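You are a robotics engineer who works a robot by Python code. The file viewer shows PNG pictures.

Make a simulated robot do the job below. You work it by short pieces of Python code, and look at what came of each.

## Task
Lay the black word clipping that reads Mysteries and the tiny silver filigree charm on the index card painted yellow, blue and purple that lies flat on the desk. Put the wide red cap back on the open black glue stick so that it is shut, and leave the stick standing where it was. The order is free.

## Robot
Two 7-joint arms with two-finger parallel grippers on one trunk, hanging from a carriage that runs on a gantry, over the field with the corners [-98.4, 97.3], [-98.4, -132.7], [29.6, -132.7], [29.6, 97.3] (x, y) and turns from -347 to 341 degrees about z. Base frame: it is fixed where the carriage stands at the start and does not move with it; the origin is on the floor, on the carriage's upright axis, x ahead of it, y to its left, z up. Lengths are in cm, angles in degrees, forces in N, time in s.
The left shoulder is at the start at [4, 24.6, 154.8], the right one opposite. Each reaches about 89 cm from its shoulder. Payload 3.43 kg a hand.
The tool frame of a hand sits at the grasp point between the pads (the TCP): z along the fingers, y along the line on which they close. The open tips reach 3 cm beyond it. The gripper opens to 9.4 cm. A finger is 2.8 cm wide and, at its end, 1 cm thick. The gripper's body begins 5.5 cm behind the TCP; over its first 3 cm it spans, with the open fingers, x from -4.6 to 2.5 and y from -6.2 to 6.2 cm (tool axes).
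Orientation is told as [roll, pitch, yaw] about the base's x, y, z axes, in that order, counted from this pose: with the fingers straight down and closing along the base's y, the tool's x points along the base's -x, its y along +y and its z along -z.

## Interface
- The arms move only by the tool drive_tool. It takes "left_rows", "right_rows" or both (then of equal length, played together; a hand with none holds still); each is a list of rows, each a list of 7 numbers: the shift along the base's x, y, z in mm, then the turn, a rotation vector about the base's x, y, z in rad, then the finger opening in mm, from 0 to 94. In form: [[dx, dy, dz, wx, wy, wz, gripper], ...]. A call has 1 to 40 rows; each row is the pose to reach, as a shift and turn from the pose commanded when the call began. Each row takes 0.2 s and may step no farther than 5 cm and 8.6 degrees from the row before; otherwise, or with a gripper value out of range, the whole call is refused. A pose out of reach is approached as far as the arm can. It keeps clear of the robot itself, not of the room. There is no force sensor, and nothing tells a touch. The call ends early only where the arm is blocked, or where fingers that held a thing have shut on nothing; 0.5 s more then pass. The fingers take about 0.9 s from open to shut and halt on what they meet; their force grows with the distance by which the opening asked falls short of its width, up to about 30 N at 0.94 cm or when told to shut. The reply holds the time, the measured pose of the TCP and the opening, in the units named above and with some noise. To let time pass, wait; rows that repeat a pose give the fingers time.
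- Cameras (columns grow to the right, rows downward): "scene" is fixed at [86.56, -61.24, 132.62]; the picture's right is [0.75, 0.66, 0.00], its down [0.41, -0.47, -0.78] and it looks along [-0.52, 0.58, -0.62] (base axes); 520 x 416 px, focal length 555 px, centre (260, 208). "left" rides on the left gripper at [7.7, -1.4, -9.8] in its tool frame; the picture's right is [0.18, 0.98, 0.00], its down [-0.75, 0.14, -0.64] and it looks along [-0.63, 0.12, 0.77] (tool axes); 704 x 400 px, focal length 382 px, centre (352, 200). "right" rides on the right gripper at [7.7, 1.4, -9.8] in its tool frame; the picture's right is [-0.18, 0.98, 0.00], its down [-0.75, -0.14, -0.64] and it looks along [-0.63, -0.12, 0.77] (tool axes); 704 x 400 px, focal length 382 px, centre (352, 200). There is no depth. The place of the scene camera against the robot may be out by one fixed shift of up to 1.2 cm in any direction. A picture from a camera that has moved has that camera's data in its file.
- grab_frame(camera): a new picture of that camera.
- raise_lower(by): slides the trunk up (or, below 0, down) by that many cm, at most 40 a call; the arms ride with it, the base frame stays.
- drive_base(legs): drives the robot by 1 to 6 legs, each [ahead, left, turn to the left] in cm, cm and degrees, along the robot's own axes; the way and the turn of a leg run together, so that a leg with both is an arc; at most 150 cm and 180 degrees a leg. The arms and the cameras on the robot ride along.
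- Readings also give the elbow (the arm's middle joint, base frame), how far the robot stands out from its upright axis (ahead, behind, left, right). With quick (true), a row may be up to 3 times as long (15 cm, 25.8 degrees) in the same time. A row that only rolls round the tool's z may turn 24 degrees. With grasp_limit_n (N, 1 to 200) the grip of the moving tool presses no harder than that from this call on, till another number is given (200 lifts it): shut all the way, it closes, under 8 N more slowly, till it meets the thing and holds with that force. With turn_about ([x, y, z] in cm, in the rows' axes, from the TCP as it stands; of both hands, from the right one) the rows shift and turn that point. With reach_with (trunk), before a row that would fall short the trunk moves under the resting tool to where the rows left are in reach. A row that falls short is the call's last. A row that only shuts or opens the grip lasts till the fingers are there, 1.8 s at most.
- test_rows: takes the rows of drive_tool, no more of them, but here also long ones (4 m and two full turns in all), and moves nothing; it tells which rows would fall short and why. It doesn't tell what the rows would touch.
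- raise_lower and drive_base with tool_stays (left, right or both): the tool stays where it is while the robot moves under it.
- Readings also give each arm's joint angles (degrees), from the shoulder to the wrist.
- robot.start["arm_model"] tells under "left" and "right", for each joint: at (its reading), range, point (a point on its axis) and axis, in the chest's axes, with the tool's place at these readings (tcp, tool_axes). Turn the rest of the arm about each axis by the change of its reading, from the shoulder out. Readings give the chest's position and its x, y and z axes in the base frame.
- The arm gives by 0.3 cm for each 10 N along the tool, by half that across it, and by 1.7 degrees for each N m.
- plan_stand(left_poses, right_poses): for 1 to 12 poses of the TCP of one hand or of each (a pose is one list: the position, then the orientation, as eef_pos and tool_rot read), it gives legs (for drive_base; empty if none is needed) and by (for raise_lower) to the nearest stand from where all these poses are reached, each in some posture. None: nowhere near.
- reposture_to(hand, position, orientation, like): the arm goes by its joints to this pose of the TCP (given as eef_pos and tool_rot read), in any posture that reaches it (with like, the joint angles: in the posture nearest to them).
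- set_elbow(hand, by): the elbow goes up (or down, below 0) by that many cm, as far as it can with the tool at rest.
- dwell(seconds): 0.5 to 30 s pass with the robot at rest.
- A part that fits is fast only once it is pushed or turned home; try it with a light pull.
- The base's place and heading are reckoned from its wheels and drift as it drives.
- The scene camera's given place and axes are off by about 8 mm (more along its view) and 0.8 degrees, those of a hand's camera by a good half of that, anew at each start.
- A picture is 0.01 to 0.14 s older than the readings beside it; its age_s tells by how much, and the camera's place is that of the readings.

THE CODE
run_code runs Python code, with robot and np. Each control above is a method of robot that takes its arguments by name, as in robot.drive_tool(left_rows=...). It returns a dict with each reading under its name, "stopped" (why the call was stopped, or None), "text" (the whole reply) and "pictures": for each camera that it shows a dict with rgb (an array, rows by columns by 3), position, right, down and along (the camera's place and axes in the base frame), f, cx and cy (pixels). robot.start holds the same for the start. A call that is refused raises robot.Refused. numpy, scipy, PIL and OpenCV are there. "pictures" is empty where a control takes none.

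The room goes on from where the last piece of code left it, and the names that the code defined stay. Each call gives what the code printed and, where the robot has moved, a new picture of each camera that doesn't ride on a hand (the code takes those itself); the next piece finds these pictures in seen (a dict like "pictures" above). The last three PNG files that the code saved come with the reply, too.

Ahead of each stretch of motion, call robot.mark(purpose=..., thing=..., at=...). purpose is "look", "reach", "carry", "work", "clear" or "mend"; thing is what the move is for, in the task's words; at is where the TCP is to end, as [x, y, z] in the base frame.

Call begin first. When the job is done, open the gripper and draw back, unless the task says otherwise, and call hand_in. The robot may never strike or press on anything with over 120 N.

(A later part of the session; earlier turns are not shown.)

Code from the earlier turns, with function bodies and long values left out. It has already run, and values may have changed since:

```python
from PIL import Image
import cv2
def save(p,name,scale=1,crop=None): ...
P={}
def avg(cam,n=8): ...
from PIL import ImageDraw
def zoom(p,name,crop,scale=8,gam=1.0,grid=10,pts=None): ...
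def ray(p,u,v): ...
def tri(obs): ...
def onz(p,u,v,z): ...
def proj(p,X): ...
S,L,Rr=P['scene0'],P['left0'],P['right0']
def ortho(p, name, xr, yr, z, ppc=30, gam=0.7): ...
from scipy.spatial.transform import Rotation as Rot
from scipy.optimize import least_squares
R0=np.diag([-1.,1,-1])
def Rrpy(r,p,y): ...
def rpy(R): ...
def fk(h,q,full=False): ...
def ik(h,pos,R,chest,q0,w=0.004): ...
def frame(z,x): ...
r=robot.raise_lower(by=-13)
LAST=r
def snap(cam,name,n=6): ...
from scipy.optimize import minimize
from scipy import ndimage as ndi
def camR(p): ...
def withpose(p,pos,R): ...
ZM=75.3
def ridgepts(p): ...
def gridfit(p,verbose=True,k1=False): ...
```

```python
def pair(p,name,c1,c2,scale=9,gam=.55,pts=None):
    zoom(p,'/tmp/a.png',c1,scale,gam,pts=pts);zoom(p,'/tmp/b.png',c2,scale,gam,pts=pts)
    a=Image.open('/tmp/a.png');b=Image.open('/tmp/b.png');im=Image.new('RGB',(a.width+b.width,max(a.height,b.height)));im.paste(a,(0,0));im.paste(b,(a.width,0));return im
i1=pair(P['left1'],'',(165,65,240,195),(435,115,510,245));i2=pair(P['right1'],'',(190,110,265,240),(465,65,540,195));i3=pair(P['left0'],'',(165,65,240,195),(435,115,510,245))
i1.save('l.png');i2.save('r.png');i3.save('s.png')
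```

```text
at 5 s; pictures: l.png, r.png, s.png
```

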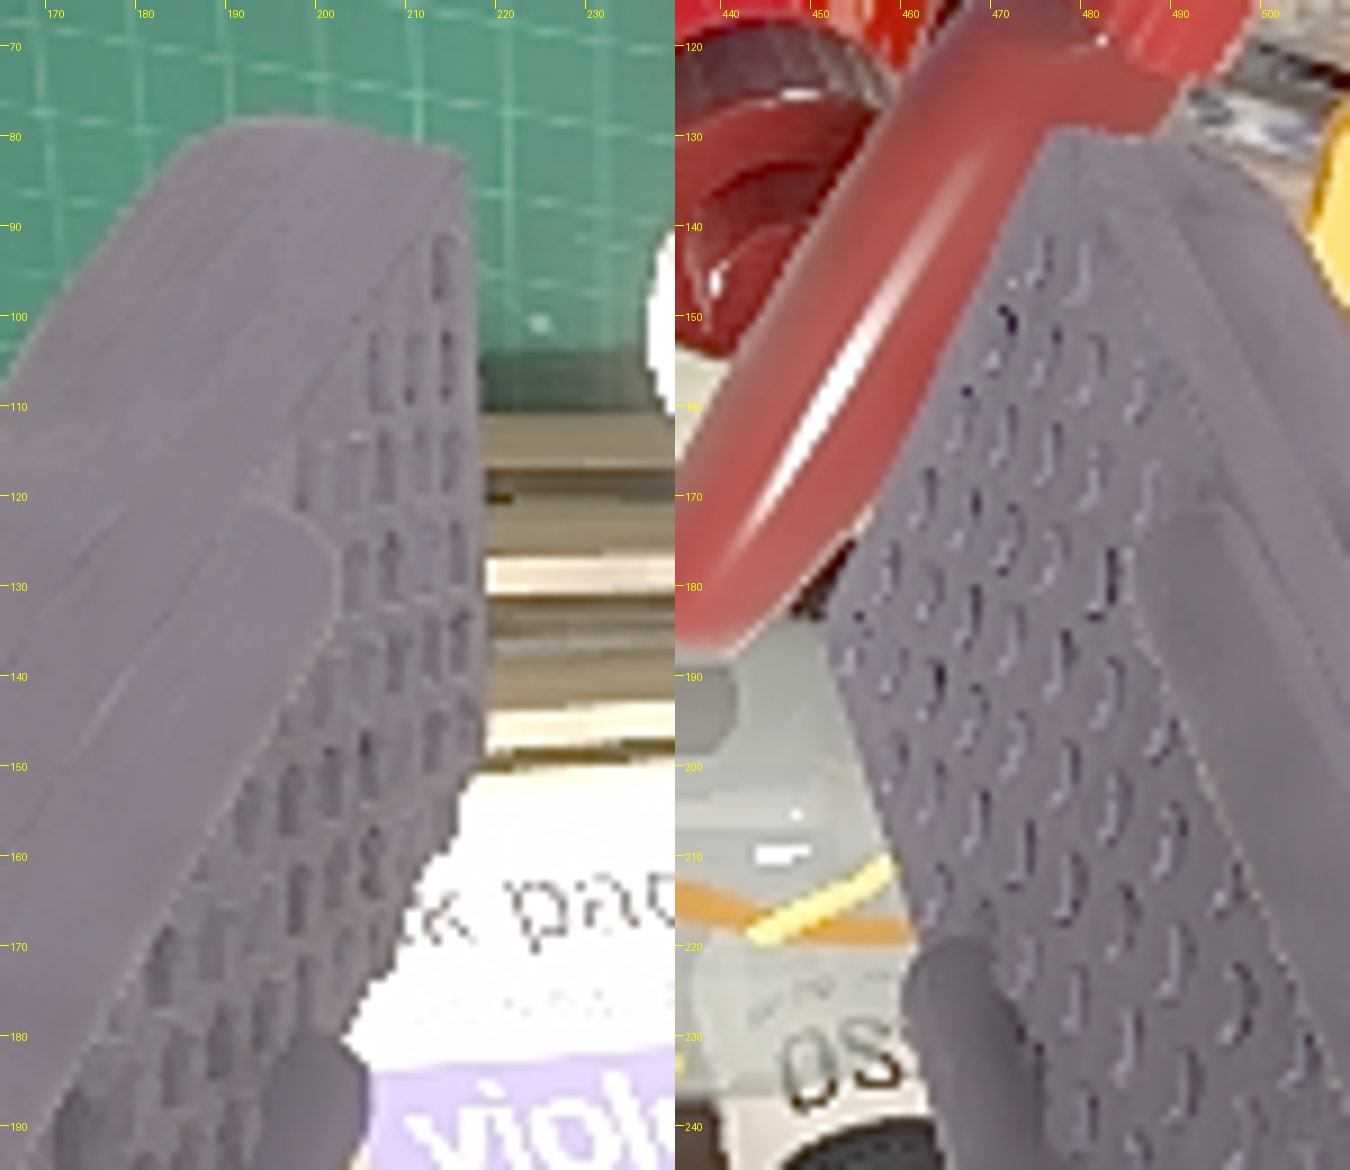

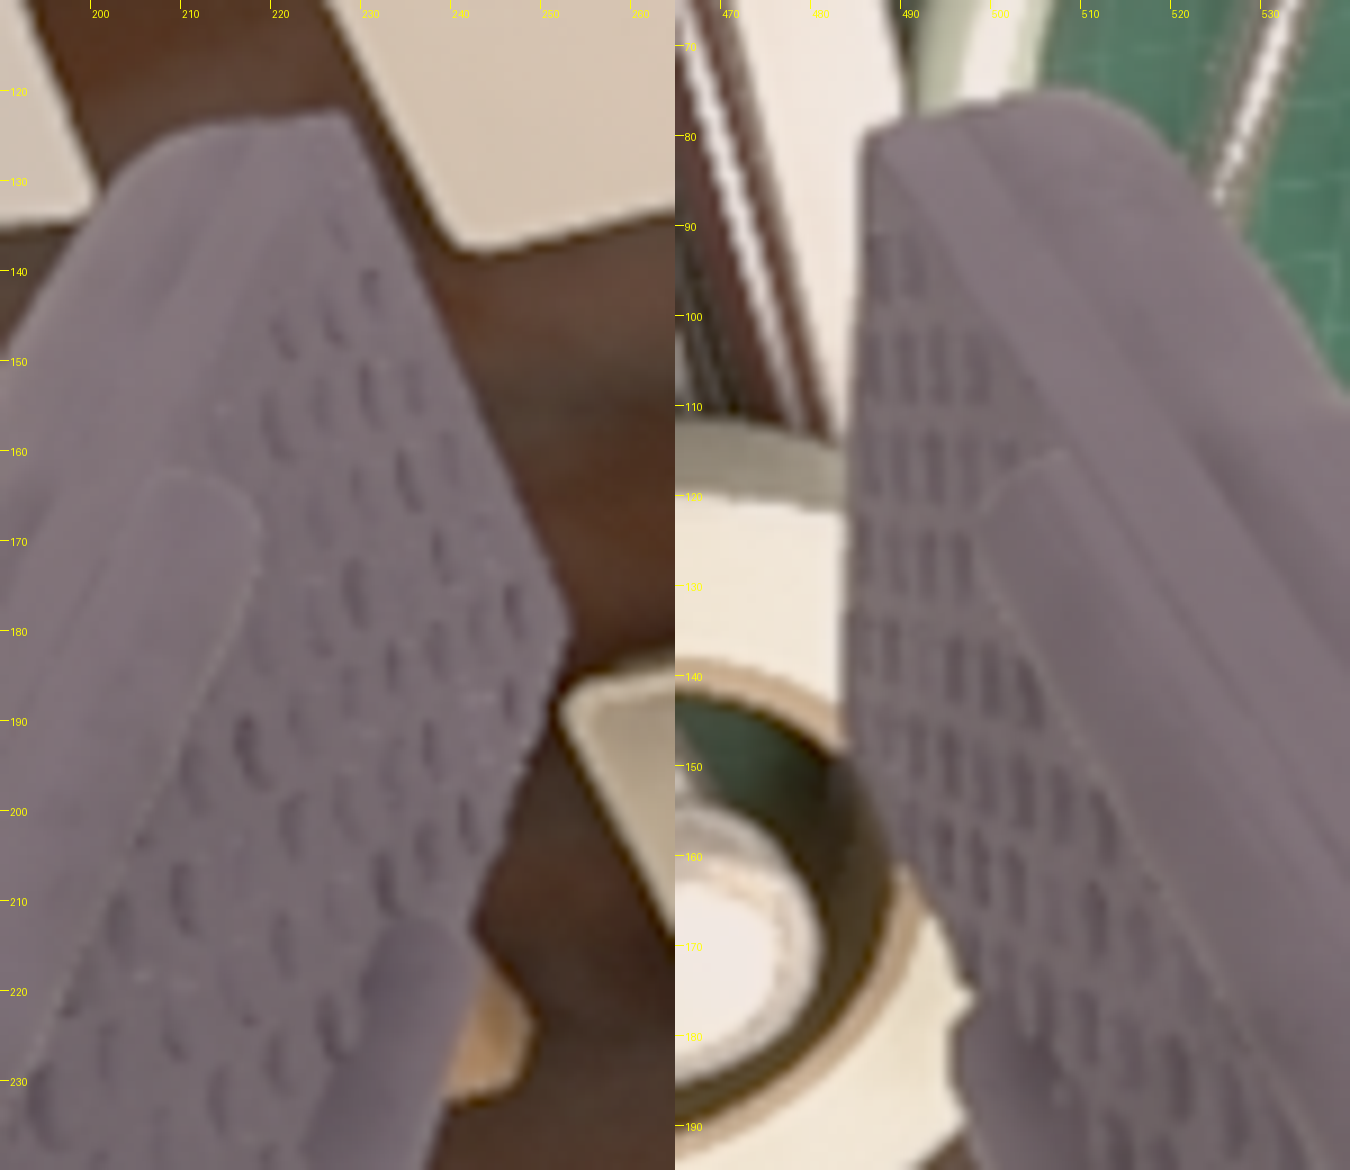

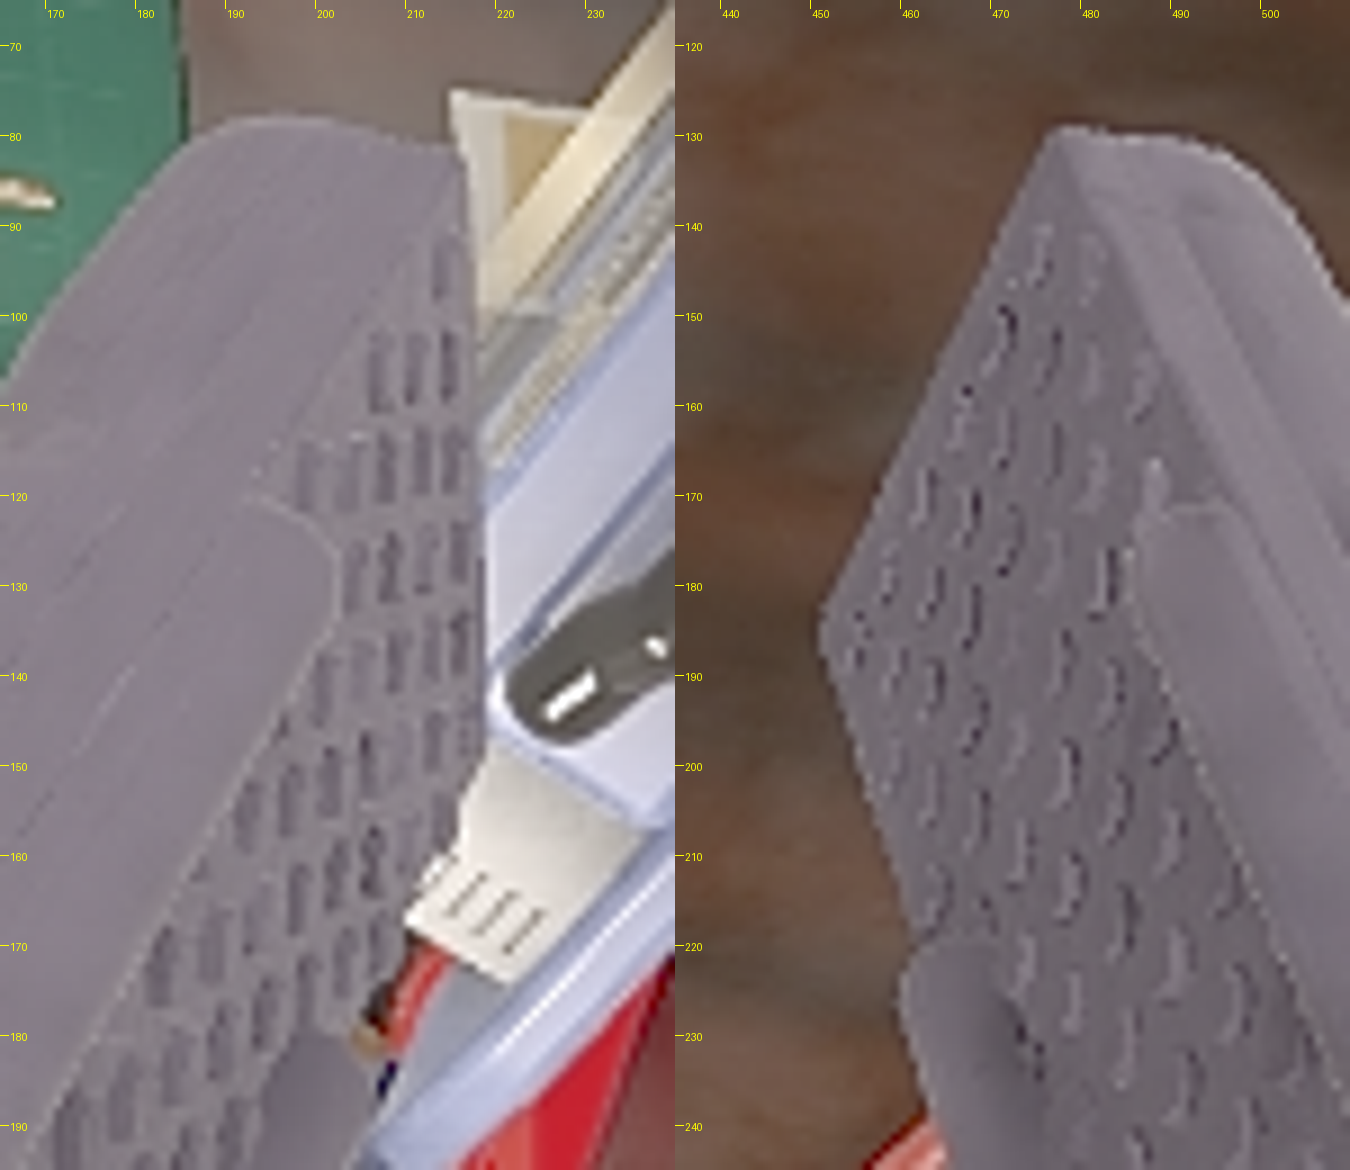

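```python
NOM={}
for h in ['left','right']:
    ts=[];Rs=[]
    P[h+'0']['rd']=robot.start
    for n in '012':
        p=P[h+n];Rt=Rrpy(*p['rd'][h+'_tool_rot']);ts.append(Rt.T@(p['position']-np.array(p['rd'][h+'_eef_pos'])));Rs.append(Rt.T@camR(p))
    print(np.array(ts));NOM[h]=(np.mean(ts,0),Rot.from_matrix(Rs).mean().as_matrix());print(NOM[h][1].T,[np.degrees(Rot.from_matrix(R@NOM[h][1].T).as_rotvec()) for R in Rs])
cor={'left':np.array([(216.7,81.5),(219.2,148.5),(477.2,128.6),(450.6,185)]),'right':np.array([(228.3,121.7),(253.8,179),(486,79.7),(483,145.5)])}
rc={'left':[.03,-.7,.37],'right':[-.43,0,.05]}
for h in cor:
  for free in [0,1,2]:
    def f(x):
        rv=np.array(rc[h])+(np.array([0,0,x[6]]) if free==1 else x[4:7] if free==2 else 0)
        Rc=R0.T@Rot.from_rotvec(np.radians(rv)).as_matrix()@R0@NOM[h][1]
        q=withpose(P[h+'0'],NOM[h][0]+x[:3],Rc);w=x[3]
        return np.r_[(proj(q,[[w,-4.7,3],[-w,-4.7,3],[w,4.7,3],[-w,4.7,3]])-cor[h]).ravel(),.01*x[4:]]
    s=least_squares(f,[0,0,0,1.4,0,0,0]);print(h,s.x,s.fun[:8].round(1))
```

```text
[[ 7.71 -1.48 -9.83]
 [ 7.82 -1.52 -9.8 ]
 [ 7.65 -1.41 -9.9 ]]
[[ 0.185  0.983 -0.   ]
 [-0.754  0.142 -0.642]
 [-0.631  0.118  0.767]] [array([ 0.007, -0.053,  0.   ]), array([ 0.027, -0.01 , -0.02 ]), array([-0.033,  0.063,  0.02 ])]
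[[ 7.543  1.57  -9.723]
 [ 7.566  1.32  -9.746]
 [ 7.583  1.48  -9.863]]
[[-0.184  0.983  0.001]
 [-0.755 -0.141 -0.641]
 [-0.63  -0.119  0.768]] [array([-0.034, -0.012, -0.019]), array([ 0.049,  0.01 , -0.024]), array([-0.015,  0.002,  0.043])]
left [-0.196  0.278  0.39   1.365  0.     0.     0.   ] [-0.   0.1  0.  -0.1 -0.1 -0.2  0.2  0.2]
left [-0.197  0.274  0.39   1.365  0.     0.     0.03 ] [ 0.   0.1  0.  -0.1 -0.1 -0.1  0.1  0.2]
left [-0.105  0.167  0.464  1.37   0.339 -0.455  0.208] [ 0.   0.1 -0.  -0.1  0.  -0.1 -0.   0.1]
right [-0.235 -0.224 -0.032  1.354  0.     0.     0.   ] [ 0.4  0.9 -0.2  0.4 -0.3 -0.9  0.1 -0.3]
right [-0.229 -0.267 -0.035  1.354  0.     0.     0.306] [ 0.4  0.2 -0.4 -0.1 -0.  -0.3 -0.   0.2]
right [-0.002 -0.217  0.101  1.366 -0.165 -1.021  0.223] [ 0.2  0.2 -0.2 -0.2  0.1 -0.3 -0.2  0.2]
at 5 s; pictures: none, as the robot has not moved
```

```python
DT={'left':np.array([-.196,.278,.39]),'right':np.array([-.23,-.24,-.03])}
HE={h:(NOM[h][0]+DT[h],R0.T@Rot.from_rotvec(np.radians(rc[h])).as_matrix()@R0@NOM[h][1]) for h in NOM}
ZM=74.92
def corr(p):
    h=p['cam'];Rt=camR(p)@NOM[h][1].T;t=p['position']-Rt@NOM[h][0]
    return withpose(p,t+Rt@HE[h][0],Rt@HE[h][1])
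def toolof(q):
    h=q['cam'];Rt=camR(q)@HE[h][1].T;return q['position']-Rt@HE[h][0],Rt
for n in ['left1','left2','right1','right2']:
    print(n,end=' ');gridfit(corr(P[n]))
```

```text
left1 15020 rot/dz [ 0.05   0.033 -0.004  0.053] phase [0.52  0.611] score -1.8
left2 30398 rot/dz [-0.044 -0.06   0.003 -0.018] phase [0.615 0.67 ] score -1.48
right1 20611 rot/dz [ 0.018  0.039 -0.019  0.066] phase [0.55  0.411] score -1.55
right2 35168 rot/dz [-0.011 -0.106  0.071 -0.142] phase [0.48  0.492] score -1.52
at 5 s; pictures: none, as the robot has not moved
```

```python
PH=np.array([.55,.55])
def refine(p,verbose=False,pre=None):
    q=corr(p) if pre is None else pre
    x,ph=gridfit(q,verbose)
    d=(PH-ph+.5)%1-.5
    return withpose(q,q['position']+np.r_[d,x[3]],Rot.from_rotvec(np.radians(x[:3])).as_matrix()@camR(q))
Q={}
P['left0']['cam']='left';P['right0']['cam']='right'
for n in ['left0','left1','left2','right0','right1','right2']:
    Q[n]=refine(P[n]);t,R=toolof(Q[n]);print(n,t,rpy(R),P[n]['rd'][P[n]['cam']+'_eef_pos'])
Q['scene0']=refine(S,pre=S)
print(onz(Q['scene0'],341.3,379,ZM),onz(Q['left0'],32,143.5,ZM),onz(Q['right0'],448,208,ZM),onz(Q['left1'],197,46,ZM),onz(Q['right1'],624,82,ZM))
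_=ortho(Q['left2'],'l.png',(55,65),(-18,-4),ZM+.05,100)
```

```text
left0 [ 45.858   6.522 102.054] [-0.051 -0.01   0.007] [45.85, 6.57, 102.14]
left1 [ 60.493 -12.445 102.117] [0.023 0.023 0.017] [60.56, -12.34, 102.11]
left2 [ 60.461 -12.443  89.108] [-0.01   0.002 -0.017] [60.45, -12.38, 89.07]
right0 [ 38.994 -33.119 104.598] [-0.05  -0.107 -0.007] [38.99, -33.25, 104.6]
right1 [ 53.68  -52.093 104.609] [-0.032 -0.151  0.005] [53.69, -52.09, 104.58]
right2 [ 53.629 -52.085  91.627] [ 0.004 -0.204  0.028] [53.56, -52.17, 91.67]
[ 67.895 -25.602  74.92 ] [ 67.867 -25.649  74.92 ] [ 67.907 -25.621  74.92 ] [ 67.876 -25.638  74.92 ] [ 67.857 -25.717  74.92 ]
at 5 s; pictures: l.png
```

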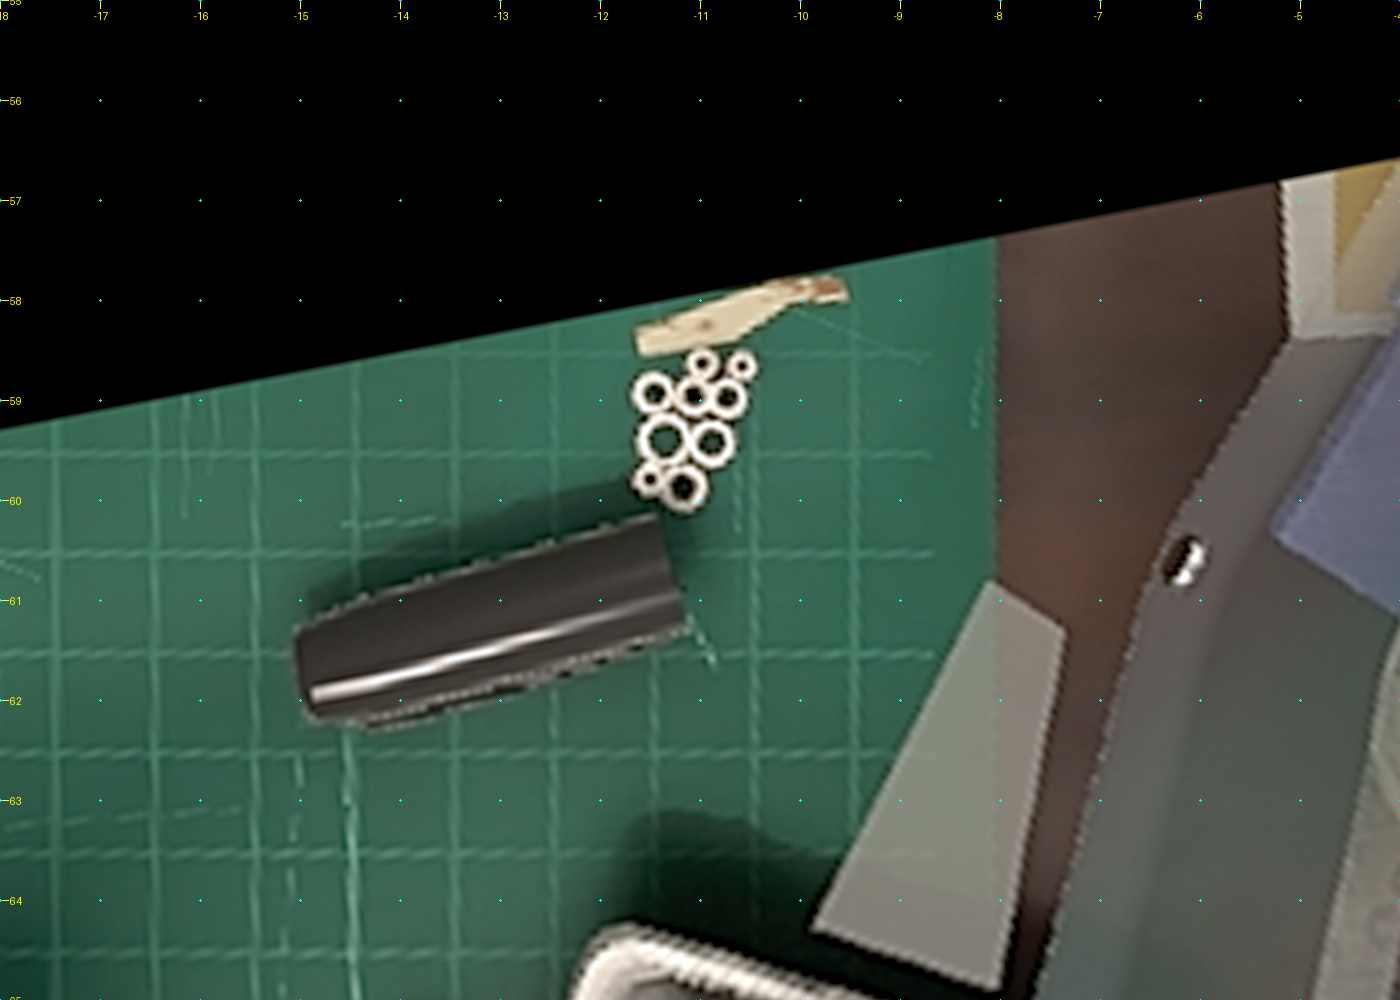

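```python
L1,L2,S0=Q['left1'],Q['left2'],Q['scene0']
print('screw1',tri([(L2,430,177.5),(L1,404,75),(S0,403,240)]))
print('screw2',tri([(L2,401,197),(L1,385,93),(S0,410,250)]))
print('lever',tri([(L2,600,88),(L1,505,5),(S0,385,199)]))
print('plate',tri([(L2,520,157),(L1,467,63),(S0,400,224)]))
print('glue top',tri([(L2,210,220),(L1,255,104),(S0,385.3,295)]))
# parallax height of thin things
def height(names,xr,yr,zs=np.arange(-.1,.35,.02)):
    out=[]
    for z in zs:
        A=[ndi.gaussian_filter(ortho(Q[n],None,xr,yr,ZM+z,50)[...,0],3) for n in names]
        out.append(np.corrcoef(A[0].ravel(),A[1].ravel())[0,1])
    return zs[np.argmax(out)].round(2),np.max(out).round(2)
for nm in [('left0','left2'),('scene0','left2'),('scene0','left0')]:
    print(nm,'charm',height(nm,(58.75,60.1),(-12,-10.1)),'scrap',height(nm,(58.05,58.45),(-12,-9.2)),'card',height(nm,(60.5,64),(-28,-19)))
_=ortho(Q['left0'],'l.png',(56,63),(-16,-8),ZM+.05,100)
_=ortho(S0,'s.png',(56,63),(-16,-8),ZM+.05,100)
for z in [82,84,86,88,90,92]: print(z,'bottle tip',onz(L1,46,170,z),'shoulder',onz(L1,62,147,z))
print('bottle base',onz(L1,110,112,ZM))
```

```text
screw1 (array([63.856, -7.458, 82.851]), array([0.025, 0.01 , 0.017]))
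screw2 (array([65.542, -8.522, 82.791]), array([0.043, 0.046, 0.013]))
lever (array([57.617, -2.286, 83.542]), array([0.012, 0.005, 0.017]))
plate (array([61.817, -3.396, 82.426]), array([0.232, 0.56 , 0.775]))
glue top (array([ 67.955, -18.47 ,  83.939]), array([0.124, 0.056, 0.072]))
('left0', 'left2') charm (np.float64(0.14), np.float64(0.95)) scrap (np.float64(0.06), np.float64(0.99)) card (np.float64(0.04), np.float64(0.78))
('scene0', 'left2') charm (np.float64(0.08), np.float64(0.71)) scrap (np.float64(0.04), np.float64(0.99)) card (np.float64(0.08), np.float64(0.9))
('scene0', 'left0') charm (np.float64(0.1), np.float64(0.76)) scrap (np.float64(0.04), np.float64(0.99)) card (np.float64(0.08), np.float64(0.73))
82 bottle tip [ 79.757 -38.313  82.   ] shoulder [ 76.673 -36.044  82.   ]
84 bottle tip [ 77.945 -36.645  84.   ] shoulder [ 75.07  -34.529  84.   ]
86 bottle tip [ 76.133 -34.976  86.   ] shoulder [ 73.466 -33.014  86.   ]
88 bottle tip [ 74.321 -33.308  88.   ] shoulder [ 71.863 -31.499  88.   ]
90 bottle tip [ 72.51 -31.64  90.  ] shoulder [ 70.26  -29.984  90.   ]
92 bottle tip [ 70.698 -29.971  92.   ] shoulder [ 68.656 -28.469  92.   ]
bottle base [ 76.686 -35.138  74.92 ]
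at 5 s; pictures: l.png, s.png
```

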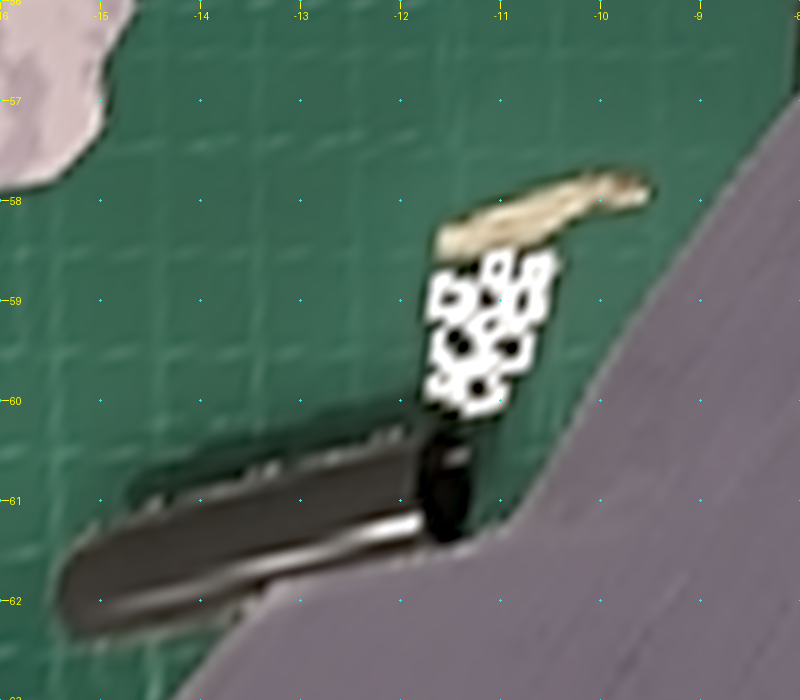

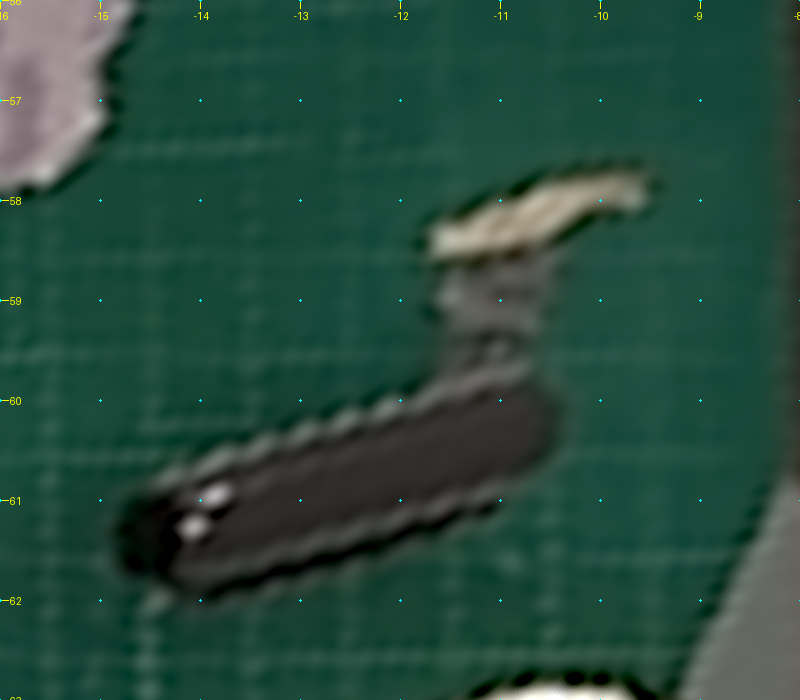

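```python
print('cover screw',tri([(L2,447,62),(L1,418,5),(S0,377,260)]))
print('cover screw2',tri([(L2,394,154),(L1,376,68),(S0,397,260)]))
print('disc',tri([(L2,391,165),(L1,380,85),(S0,415,284)]))
def box(x,y,z):
    c=np.array([[a,b,cc] for a in x for b in y for cc in z]);pts=[]
    for i in range(8):
        for j in range(i):
            if (c[i]!=c[j]).sum()==1: pts+=list(np.linspace(c[i],c[j],25))
    return np.array(pts)
t,R=toolof(Q['right0'])
body=np.r_[box([-2.1,2.1],[-4.2,4.2],[-5.5,-7.7]),box([-2.6,2.6],[-4.5,4.5],[-7.7,-11]),box([-4.6,-2.1],[-1.4,1.4],[-6,-10])]
zoom(S0,'s.png',(10,0,180,160),6,0.5,pts=proj(S0,t+body@R.T))
Rg=Rrpy(0,5,0);tg=np.array([59.7,-11.1,ZM])-Rg@[-1.365,0,3];print(tg)
zoom(L2,'l.png',(200,0,704,330),2.8,.6,pts=proj(L2,tg+body@Rg.T))
zoom(S0,'r.png',(280,140,480,330),6,.6,pts=proj(S0,tg+body@Rg.T))
```

```text
cover screw (array([60.244, -6.528, 76.128]), array([0.051, 0.026, 0.05 ]))
cover screw2 (array([64.381, -9.233, 80.699]), array([0.227, 0.24 , 0.047]))
disc (array([67.225, -8.215, 77.406]), array([0.048, 0.044, 0.02 ]))
[ 58.602 -11.1    78.028]
at 5 s; pictures: s.png, l.png, r.png
```

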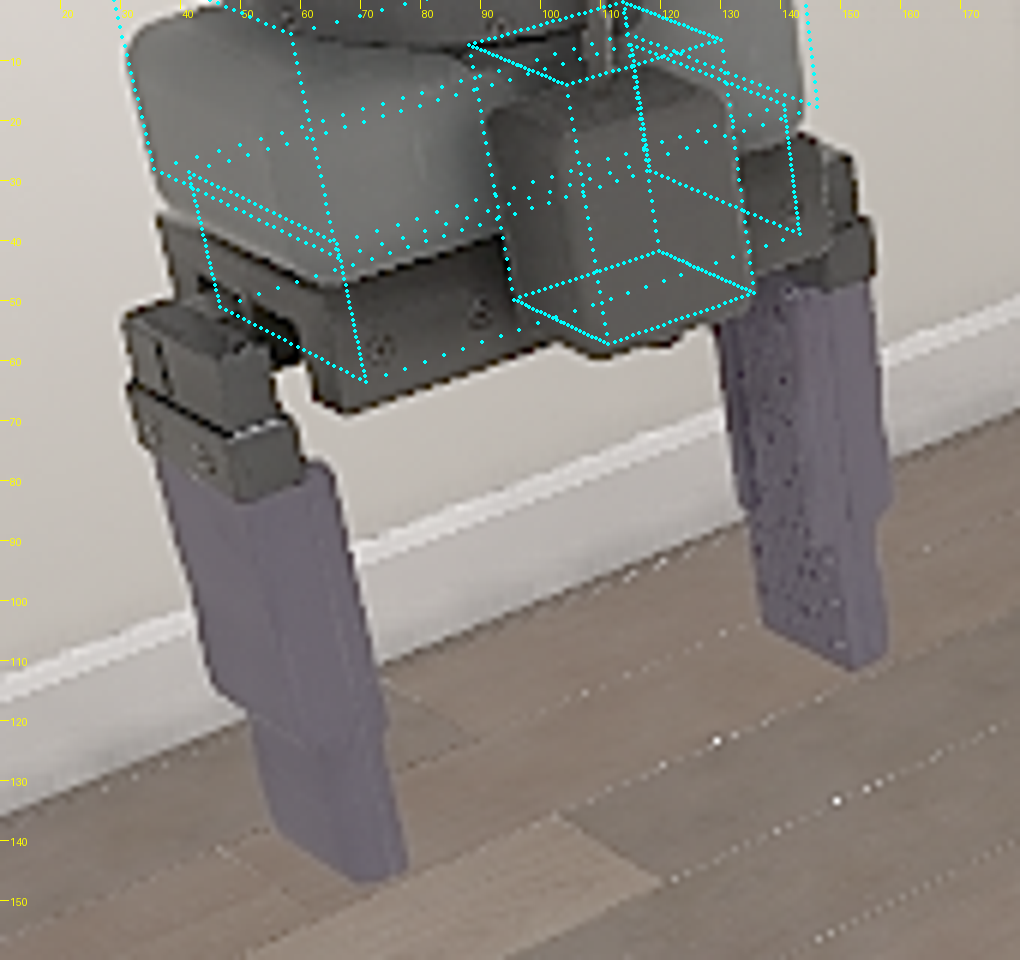

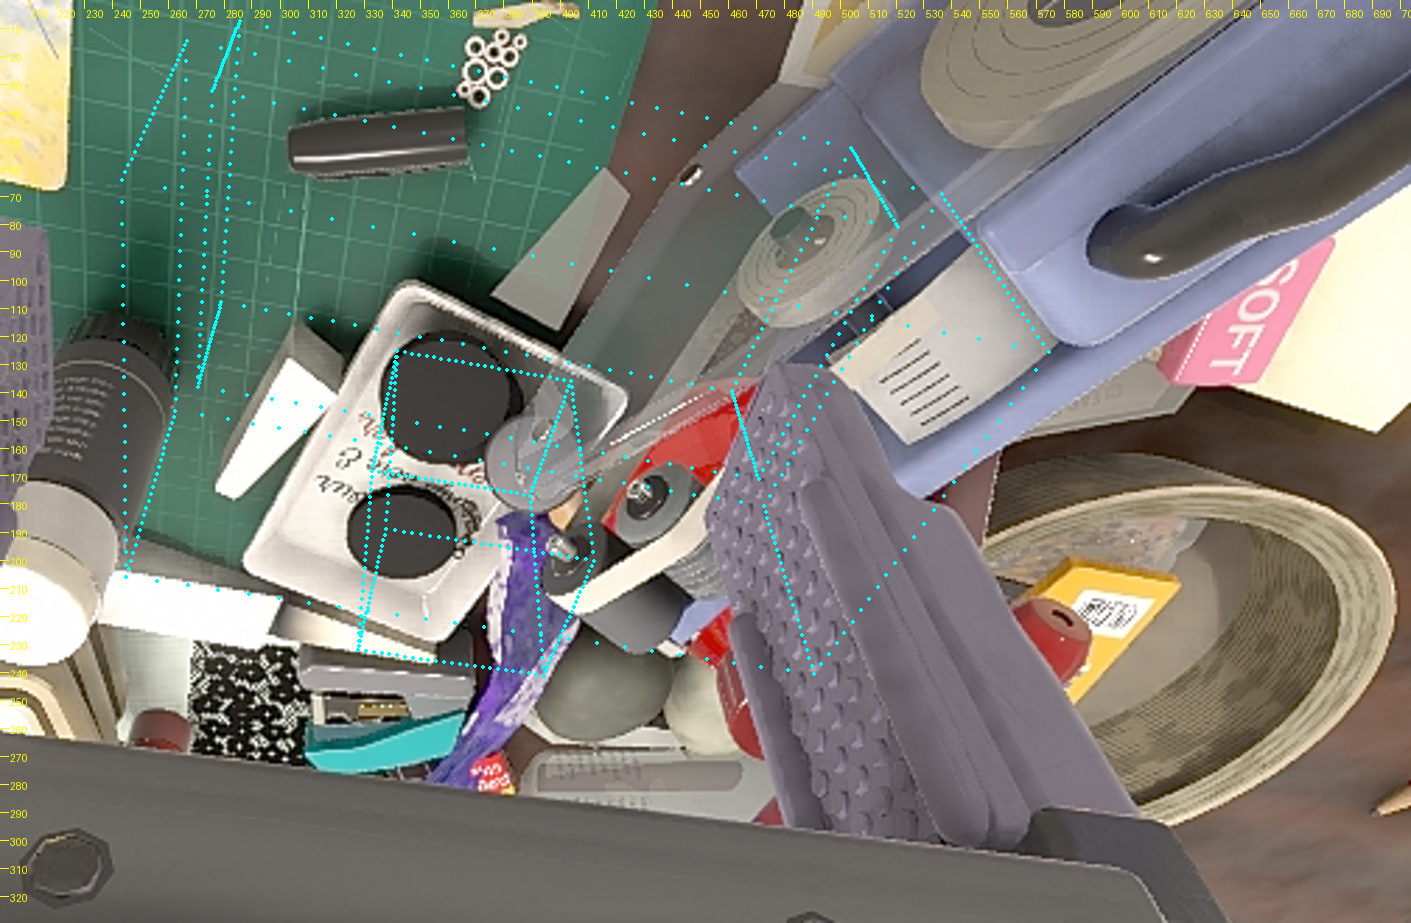

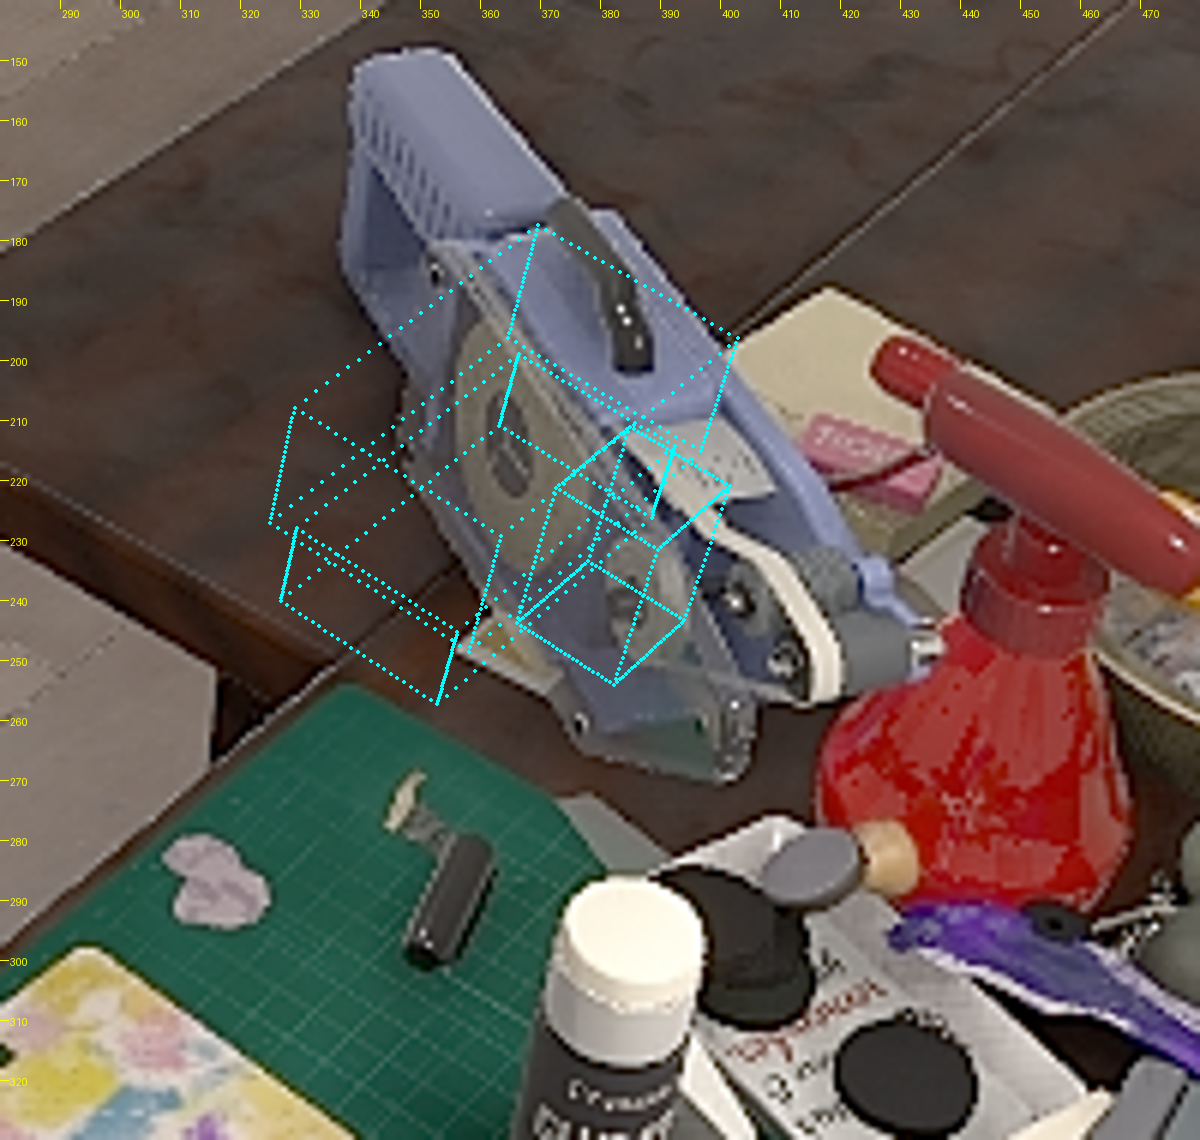

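```python
def onplane(p,u,v,x0,n):
    o,d=ray(p,u,v);return o+d*((np.array(x0)-o)@n)/(d@n)
n=np.array([2.7,4.14,0])
for uv in [(400,163),(430,146),(462,132),(490,112),(520,85),(560,55)]: print(onplane(L2,*uv,[60.24,-6.5,76],n))
for uv in [(403,257),(396,245),(390,230),(375,207)]: print('S',onplane(S0,*uv,[60.24,-6.5,76],n))
print(proj(S0,t+np.array([[1.365,4.7,3],[-1.365,4.7,3],[-1.365,-4.7,3]])@R.T))
CMD={'left':[np.array([60.47,-12.44,89.11]),R0.copy(),94.],'right':[np.array([53.63,-52.09,91.63]),Rrpy(0,-.15,0),94.]}
def path(h,wps,ease=True):
    """wps: list of (pos,R,grip,nrows); returns absolute poses"""
    p0,Ra,g0=CMD[h];out=[]
    for k,(p,R,g,n) in enumerate(wps):
        p=np.array(p0 if p is None else p,float);R=Ra if R is None else R;g=g0 if g is None else g
        rv=Rot.from_matrix(R@Ra.T).as_rotvec()
        for i in range(1,n+1):
            s=i/n
            if ease and n>2:
                a=0.3 if k==0 else 1;b=0.3 if k==len(wps)-1 else 1
                s=(s**3-2*s*s+s)*a+(-2*s**3+3*s*s)+(s**3-s*s)*b
            out.append((p0+(p-p0)*s,Rot.from_rotvec(rv*s).as_matrix()@Ra,g0+(g-g0)*s))
        p0,Ra,g0=p,R,g
    return out
def torows(h,ps):
    p0,Ra,_=CMD[h]
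    return [[float(x) for x in np.r_[(p-p0)*10,Rot.from_matrix(R@Ra.T).as_rotvec(),np.clip(g,0,94)]] for p,R,g in ps]
def go(test=False,kw={},raw=False,**W):
    global LAST
    ps={h:(w if raw else path(h,w)) for h,w in W.items()};n=max(len(v) for v in ps.values())
    for h in ps: ps[h]=ps[h]+[ps[h][-1]]*(n-len(ps[h]))
    a={h+'_rows':torows(h,ps[h]) for h in ps}
    if test:
        t=robot.test_rows(**a);print(t['text']);return t
    r=robot.drive_tool(**a,**kw);LAST=r
    for h in ps:
        CMD[h]=list(ps[h][-1]);print(h,'cmd',CMD[h][0],rpy(CMD[h][1]),'got',r[h+'_eef_pos'],r[h+'_tool_rot'],'gap',r[h+'_finger_gap'],r[h+'_joint angles'])
    extra=[k for k in r if k not in robot.start]
    print('t',r['clock'],'stopped',r['stopped'],{k:r[k] for k in extra},'chest',r['chest position'])
    return r
def look(h,name):
    p=snap(h,name);Q[name]=refine(p);t,R=toolof(Q[name]);print(name,'seen tool',t,rpy(R),'minus cmd',t-CMD[h][0]);return Q[name]
_=go(True,left=[(tg+[0,-.3,7],Rg,30,4),(tg+[0,0,1.3],Rg,20,4),(tg,Rg,20,2)])
```

```text
[63.953 -8.922 81.858]
[62.344 -7.872 82.353]
[60.898 -6.929 83.1  ]
[59.664 -6.124 83.176]
[58.345 -5.264 82.9  ]
[56.841 -4.283 82.924]
S [65.375 -9.849 82.362]
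S [63.565 -8.668 82.555]
S [61.752 -7.486 83.367]
S [57.562 -4.753 83.472]
[[136.497 101.916]
 [151.602 109.818]
 [ 79.136 141.635]]
every row is in reach
at 5 s; pictures: scene
```

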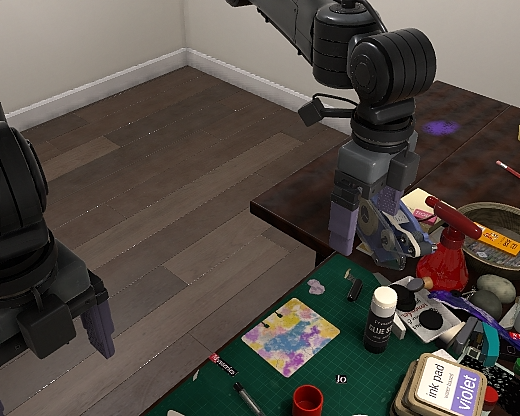

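```python
q=withpose(P['left0'],*HE['left'])
print('body edge',onz(q,74,247,-5.5),onz(q,608,311,-5.5))
nn=n/np.linalg.norm(n);tt=np.array([nn[1],-nn[0],0]);x0=np.array([60.24,-6.53,0])
ims=[]
for nm in ['left2','left1','scene0','right0']:
    ss=np.arange(-5,7,1/55);zs=np.arange(86,78,-1/55);Z,Ss=np.meshgrid(zs,ss,indexing='ij')
    uv=proj(Q[nm],x0+Ss[...,None]*tt+Z[...,None]*np.array([0,0,1]))
    a=cv2.remap(np.array(Q[nm]['rgb'],np.float32),(uv[...,0]-.5).astype(np.float32),(uv[...,1]-.5).astype(np.float32),cv2.INTER_CUBIC).clip(0,255)
    im=Image.fromarray((255*(a/255)**.6).astype(np.uint8));d=ImageDraw.Draw(im)
    for z in range(79,86):
        d.text((0,(86-z)*55-5),str(z),fill=(255,255,0))
        for s_ in range(-4,7): d.ellipse([(s_+5)*55-1,(86-z)*55-1,(s_+5)*55+1,(86-z)*55+1],fill=(0,255,255))
    ims.append(np.array(im))
Image.fromarray(np.vstack([np.hstack(ims[:2]),np.hstack(ims[2:])])).save('s.png')
_=ortho(Q['left0'],'l.png',(52,68),(-12,4),83,50)
```

```text
body edge [ 2.457 -4.542 -5.5  ] [ 2.492  4.513 -5.5  ]
at 5 s; pictures: s.png, l.png
```

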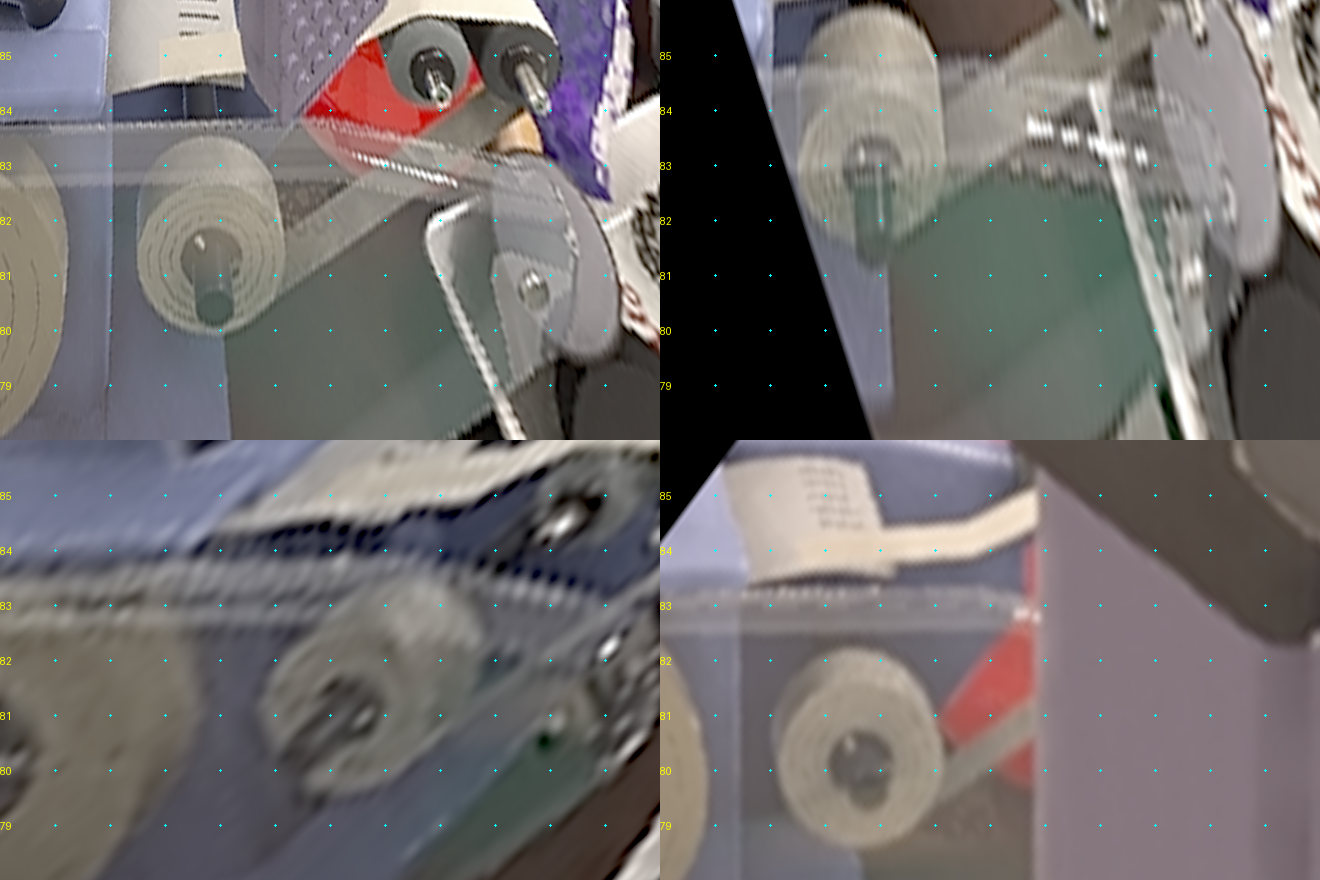

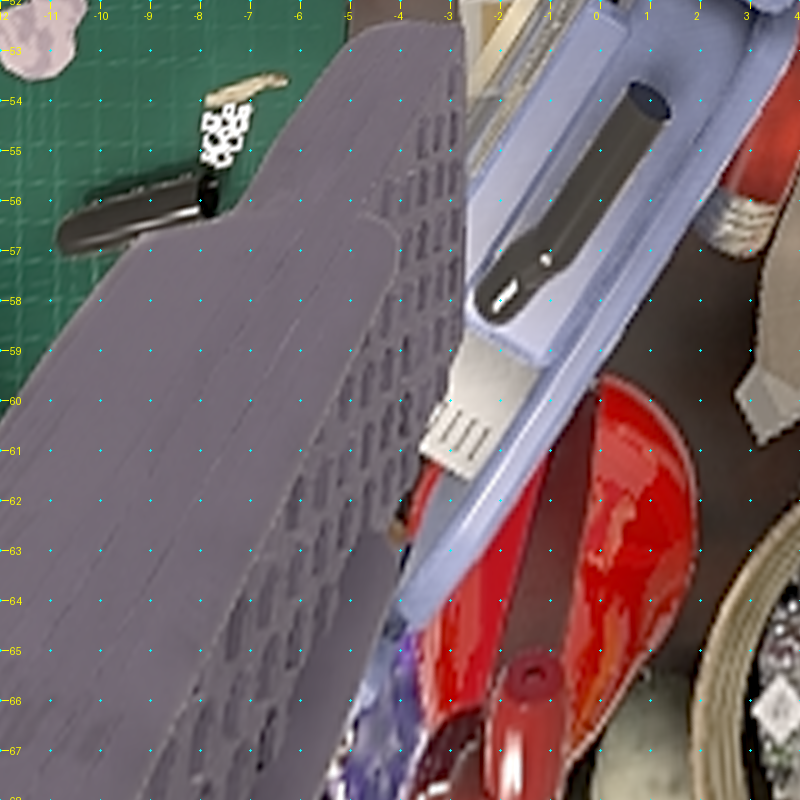

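```python
Rg=Rrpy(0,4,0);tg=np.array([59.66,-11.08,ZM])-Rg@[-1.365,0,3];print(tg)
robot.mark(purpose='reach',thing='tiny silver filigree charm',at=list(tg.round(2)))
r=go(left=[(tg+[0,-.5,7],Rg,25,5),(tg+[0,0,1.3],Rg,20,5)])
q=look('left','left3')
save(q,'l.png',2)
_=ortho(q,'r.png',(55,63),(-16,-6),ZM+.1,100)
```

```text
[ 58.508 -11.08   78.008]
left cmd [ 58.508 -11.08   79.308] [0. 4. 0.] got [58.6, -11.03, 79.18] [0.1, 4.1, 0.0] gap 2.03 [9.9, -6.0, -20.2, 66.8, 5.5, -82.0, 15.6]
t 7.9 stopped None {"left joints allow a turn about the tool's z of": [340.0, -40.0]} chest [14.75, -18.99, 141.35]
left3 seen tool [ 58.469 -10.986  79.283] [0.14  4.031 0.035] minus cmd [-0.038  0.094 -0.025]
at 8 s; pictures: scene, l.png, r.png
```

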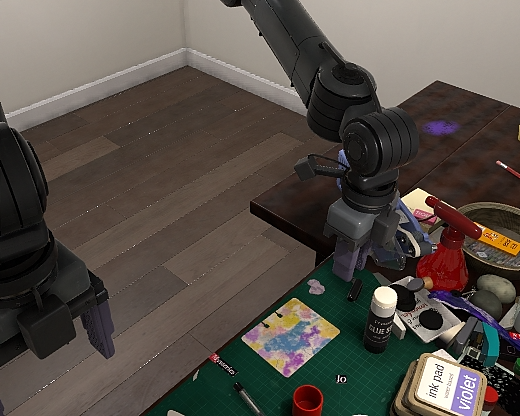

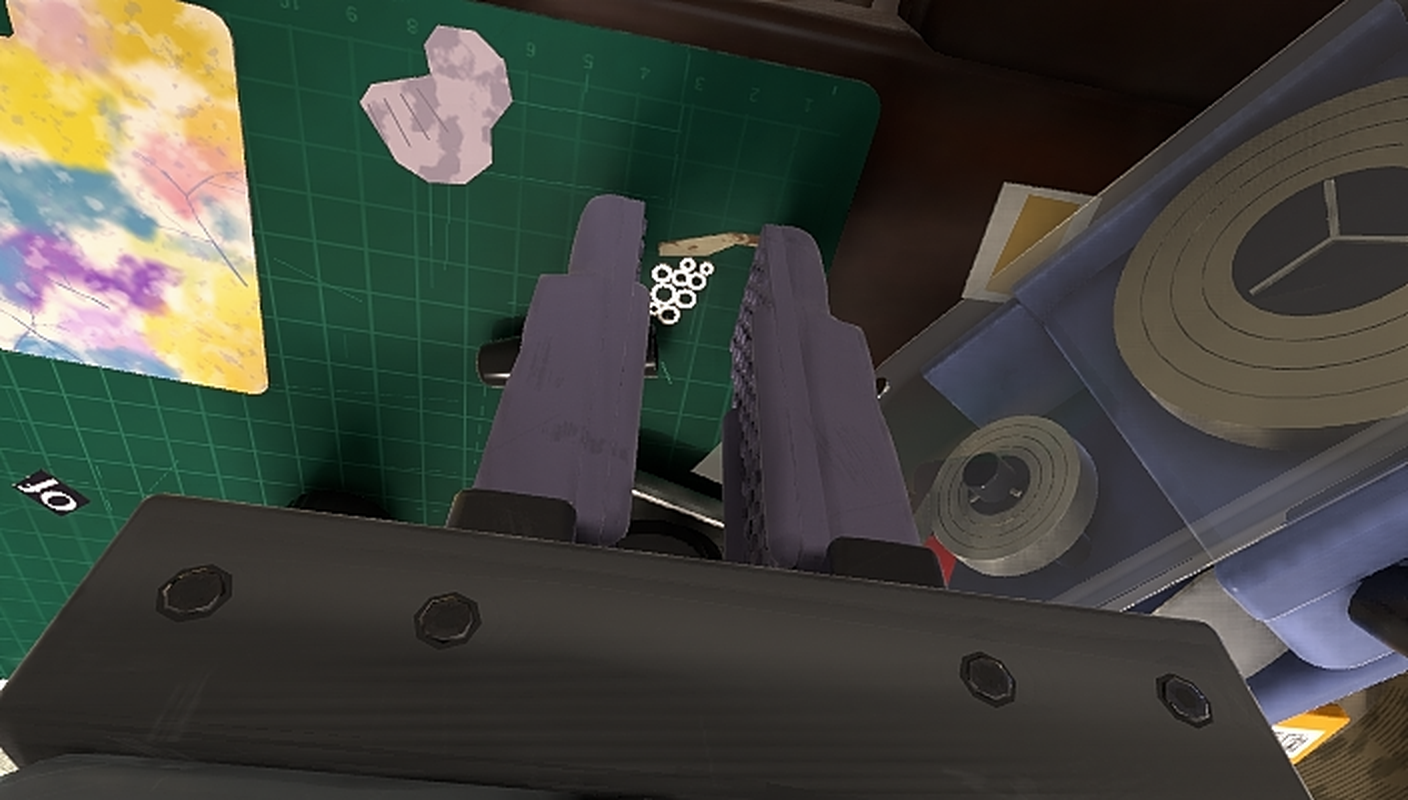

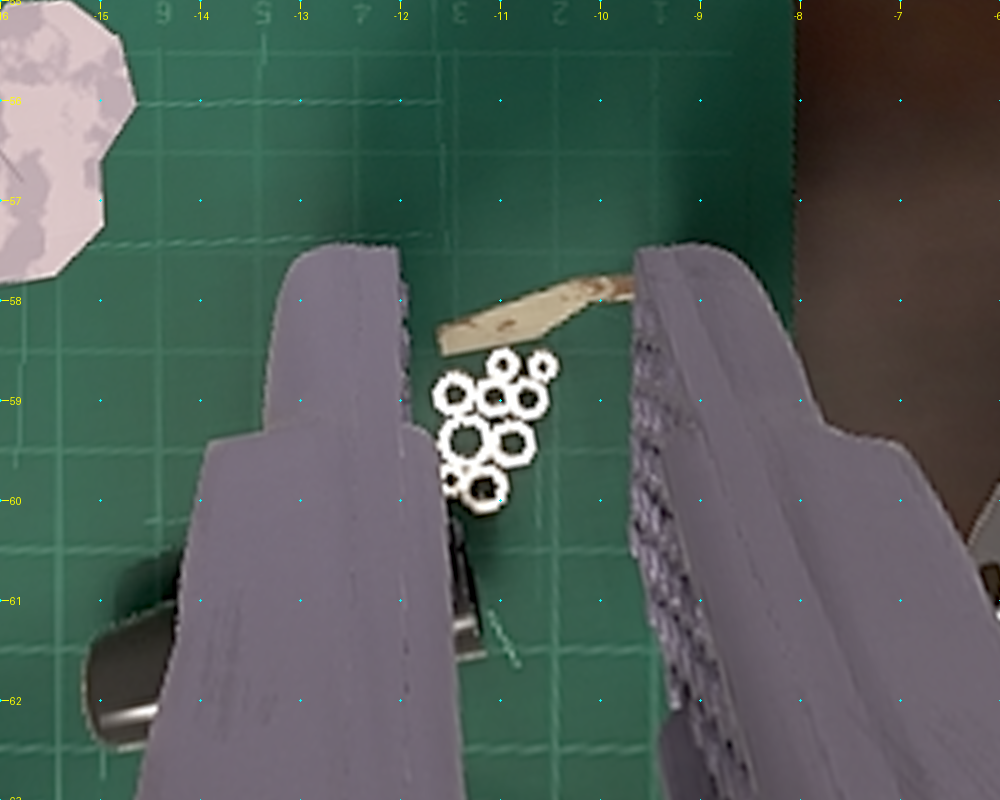

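```python
qt=withpose(P['left3'],*HE['left'])
g=1.015
zoom(P['left3'],'l.png',(280,85,420,205),9,.6,pts=proj(qt,[[1.365,-g,3],[-1.365,-g,3],[1.365,g,3],[-1.365,g,3]]))
print(height(('left2','left3'),(58.75,59.6),(-11.6,-10.1)),height(('left2','left3'),(58.05,58.45),(-11.8,-10)),height(('left0','left3'),(58.75,59.6),(-11.6,-10.1)),height(('left0','left3'),(57.5,58.45),(-11.8,-9.8)))
_=gridfit(Q['left3'])
```

```text
(np.float64(0.16), np.float64(0.99)) (np.float64(0.12), np.float64(0.99)) (np.float64(0.14), np.float64(0.95)) (np.float64(0.1), np.float64(0.99))
49779 rot/dz [-0. -0. -0. -0.] phase [0.55 0.55] score -1.05
at 8 s; pictures: l.png
```

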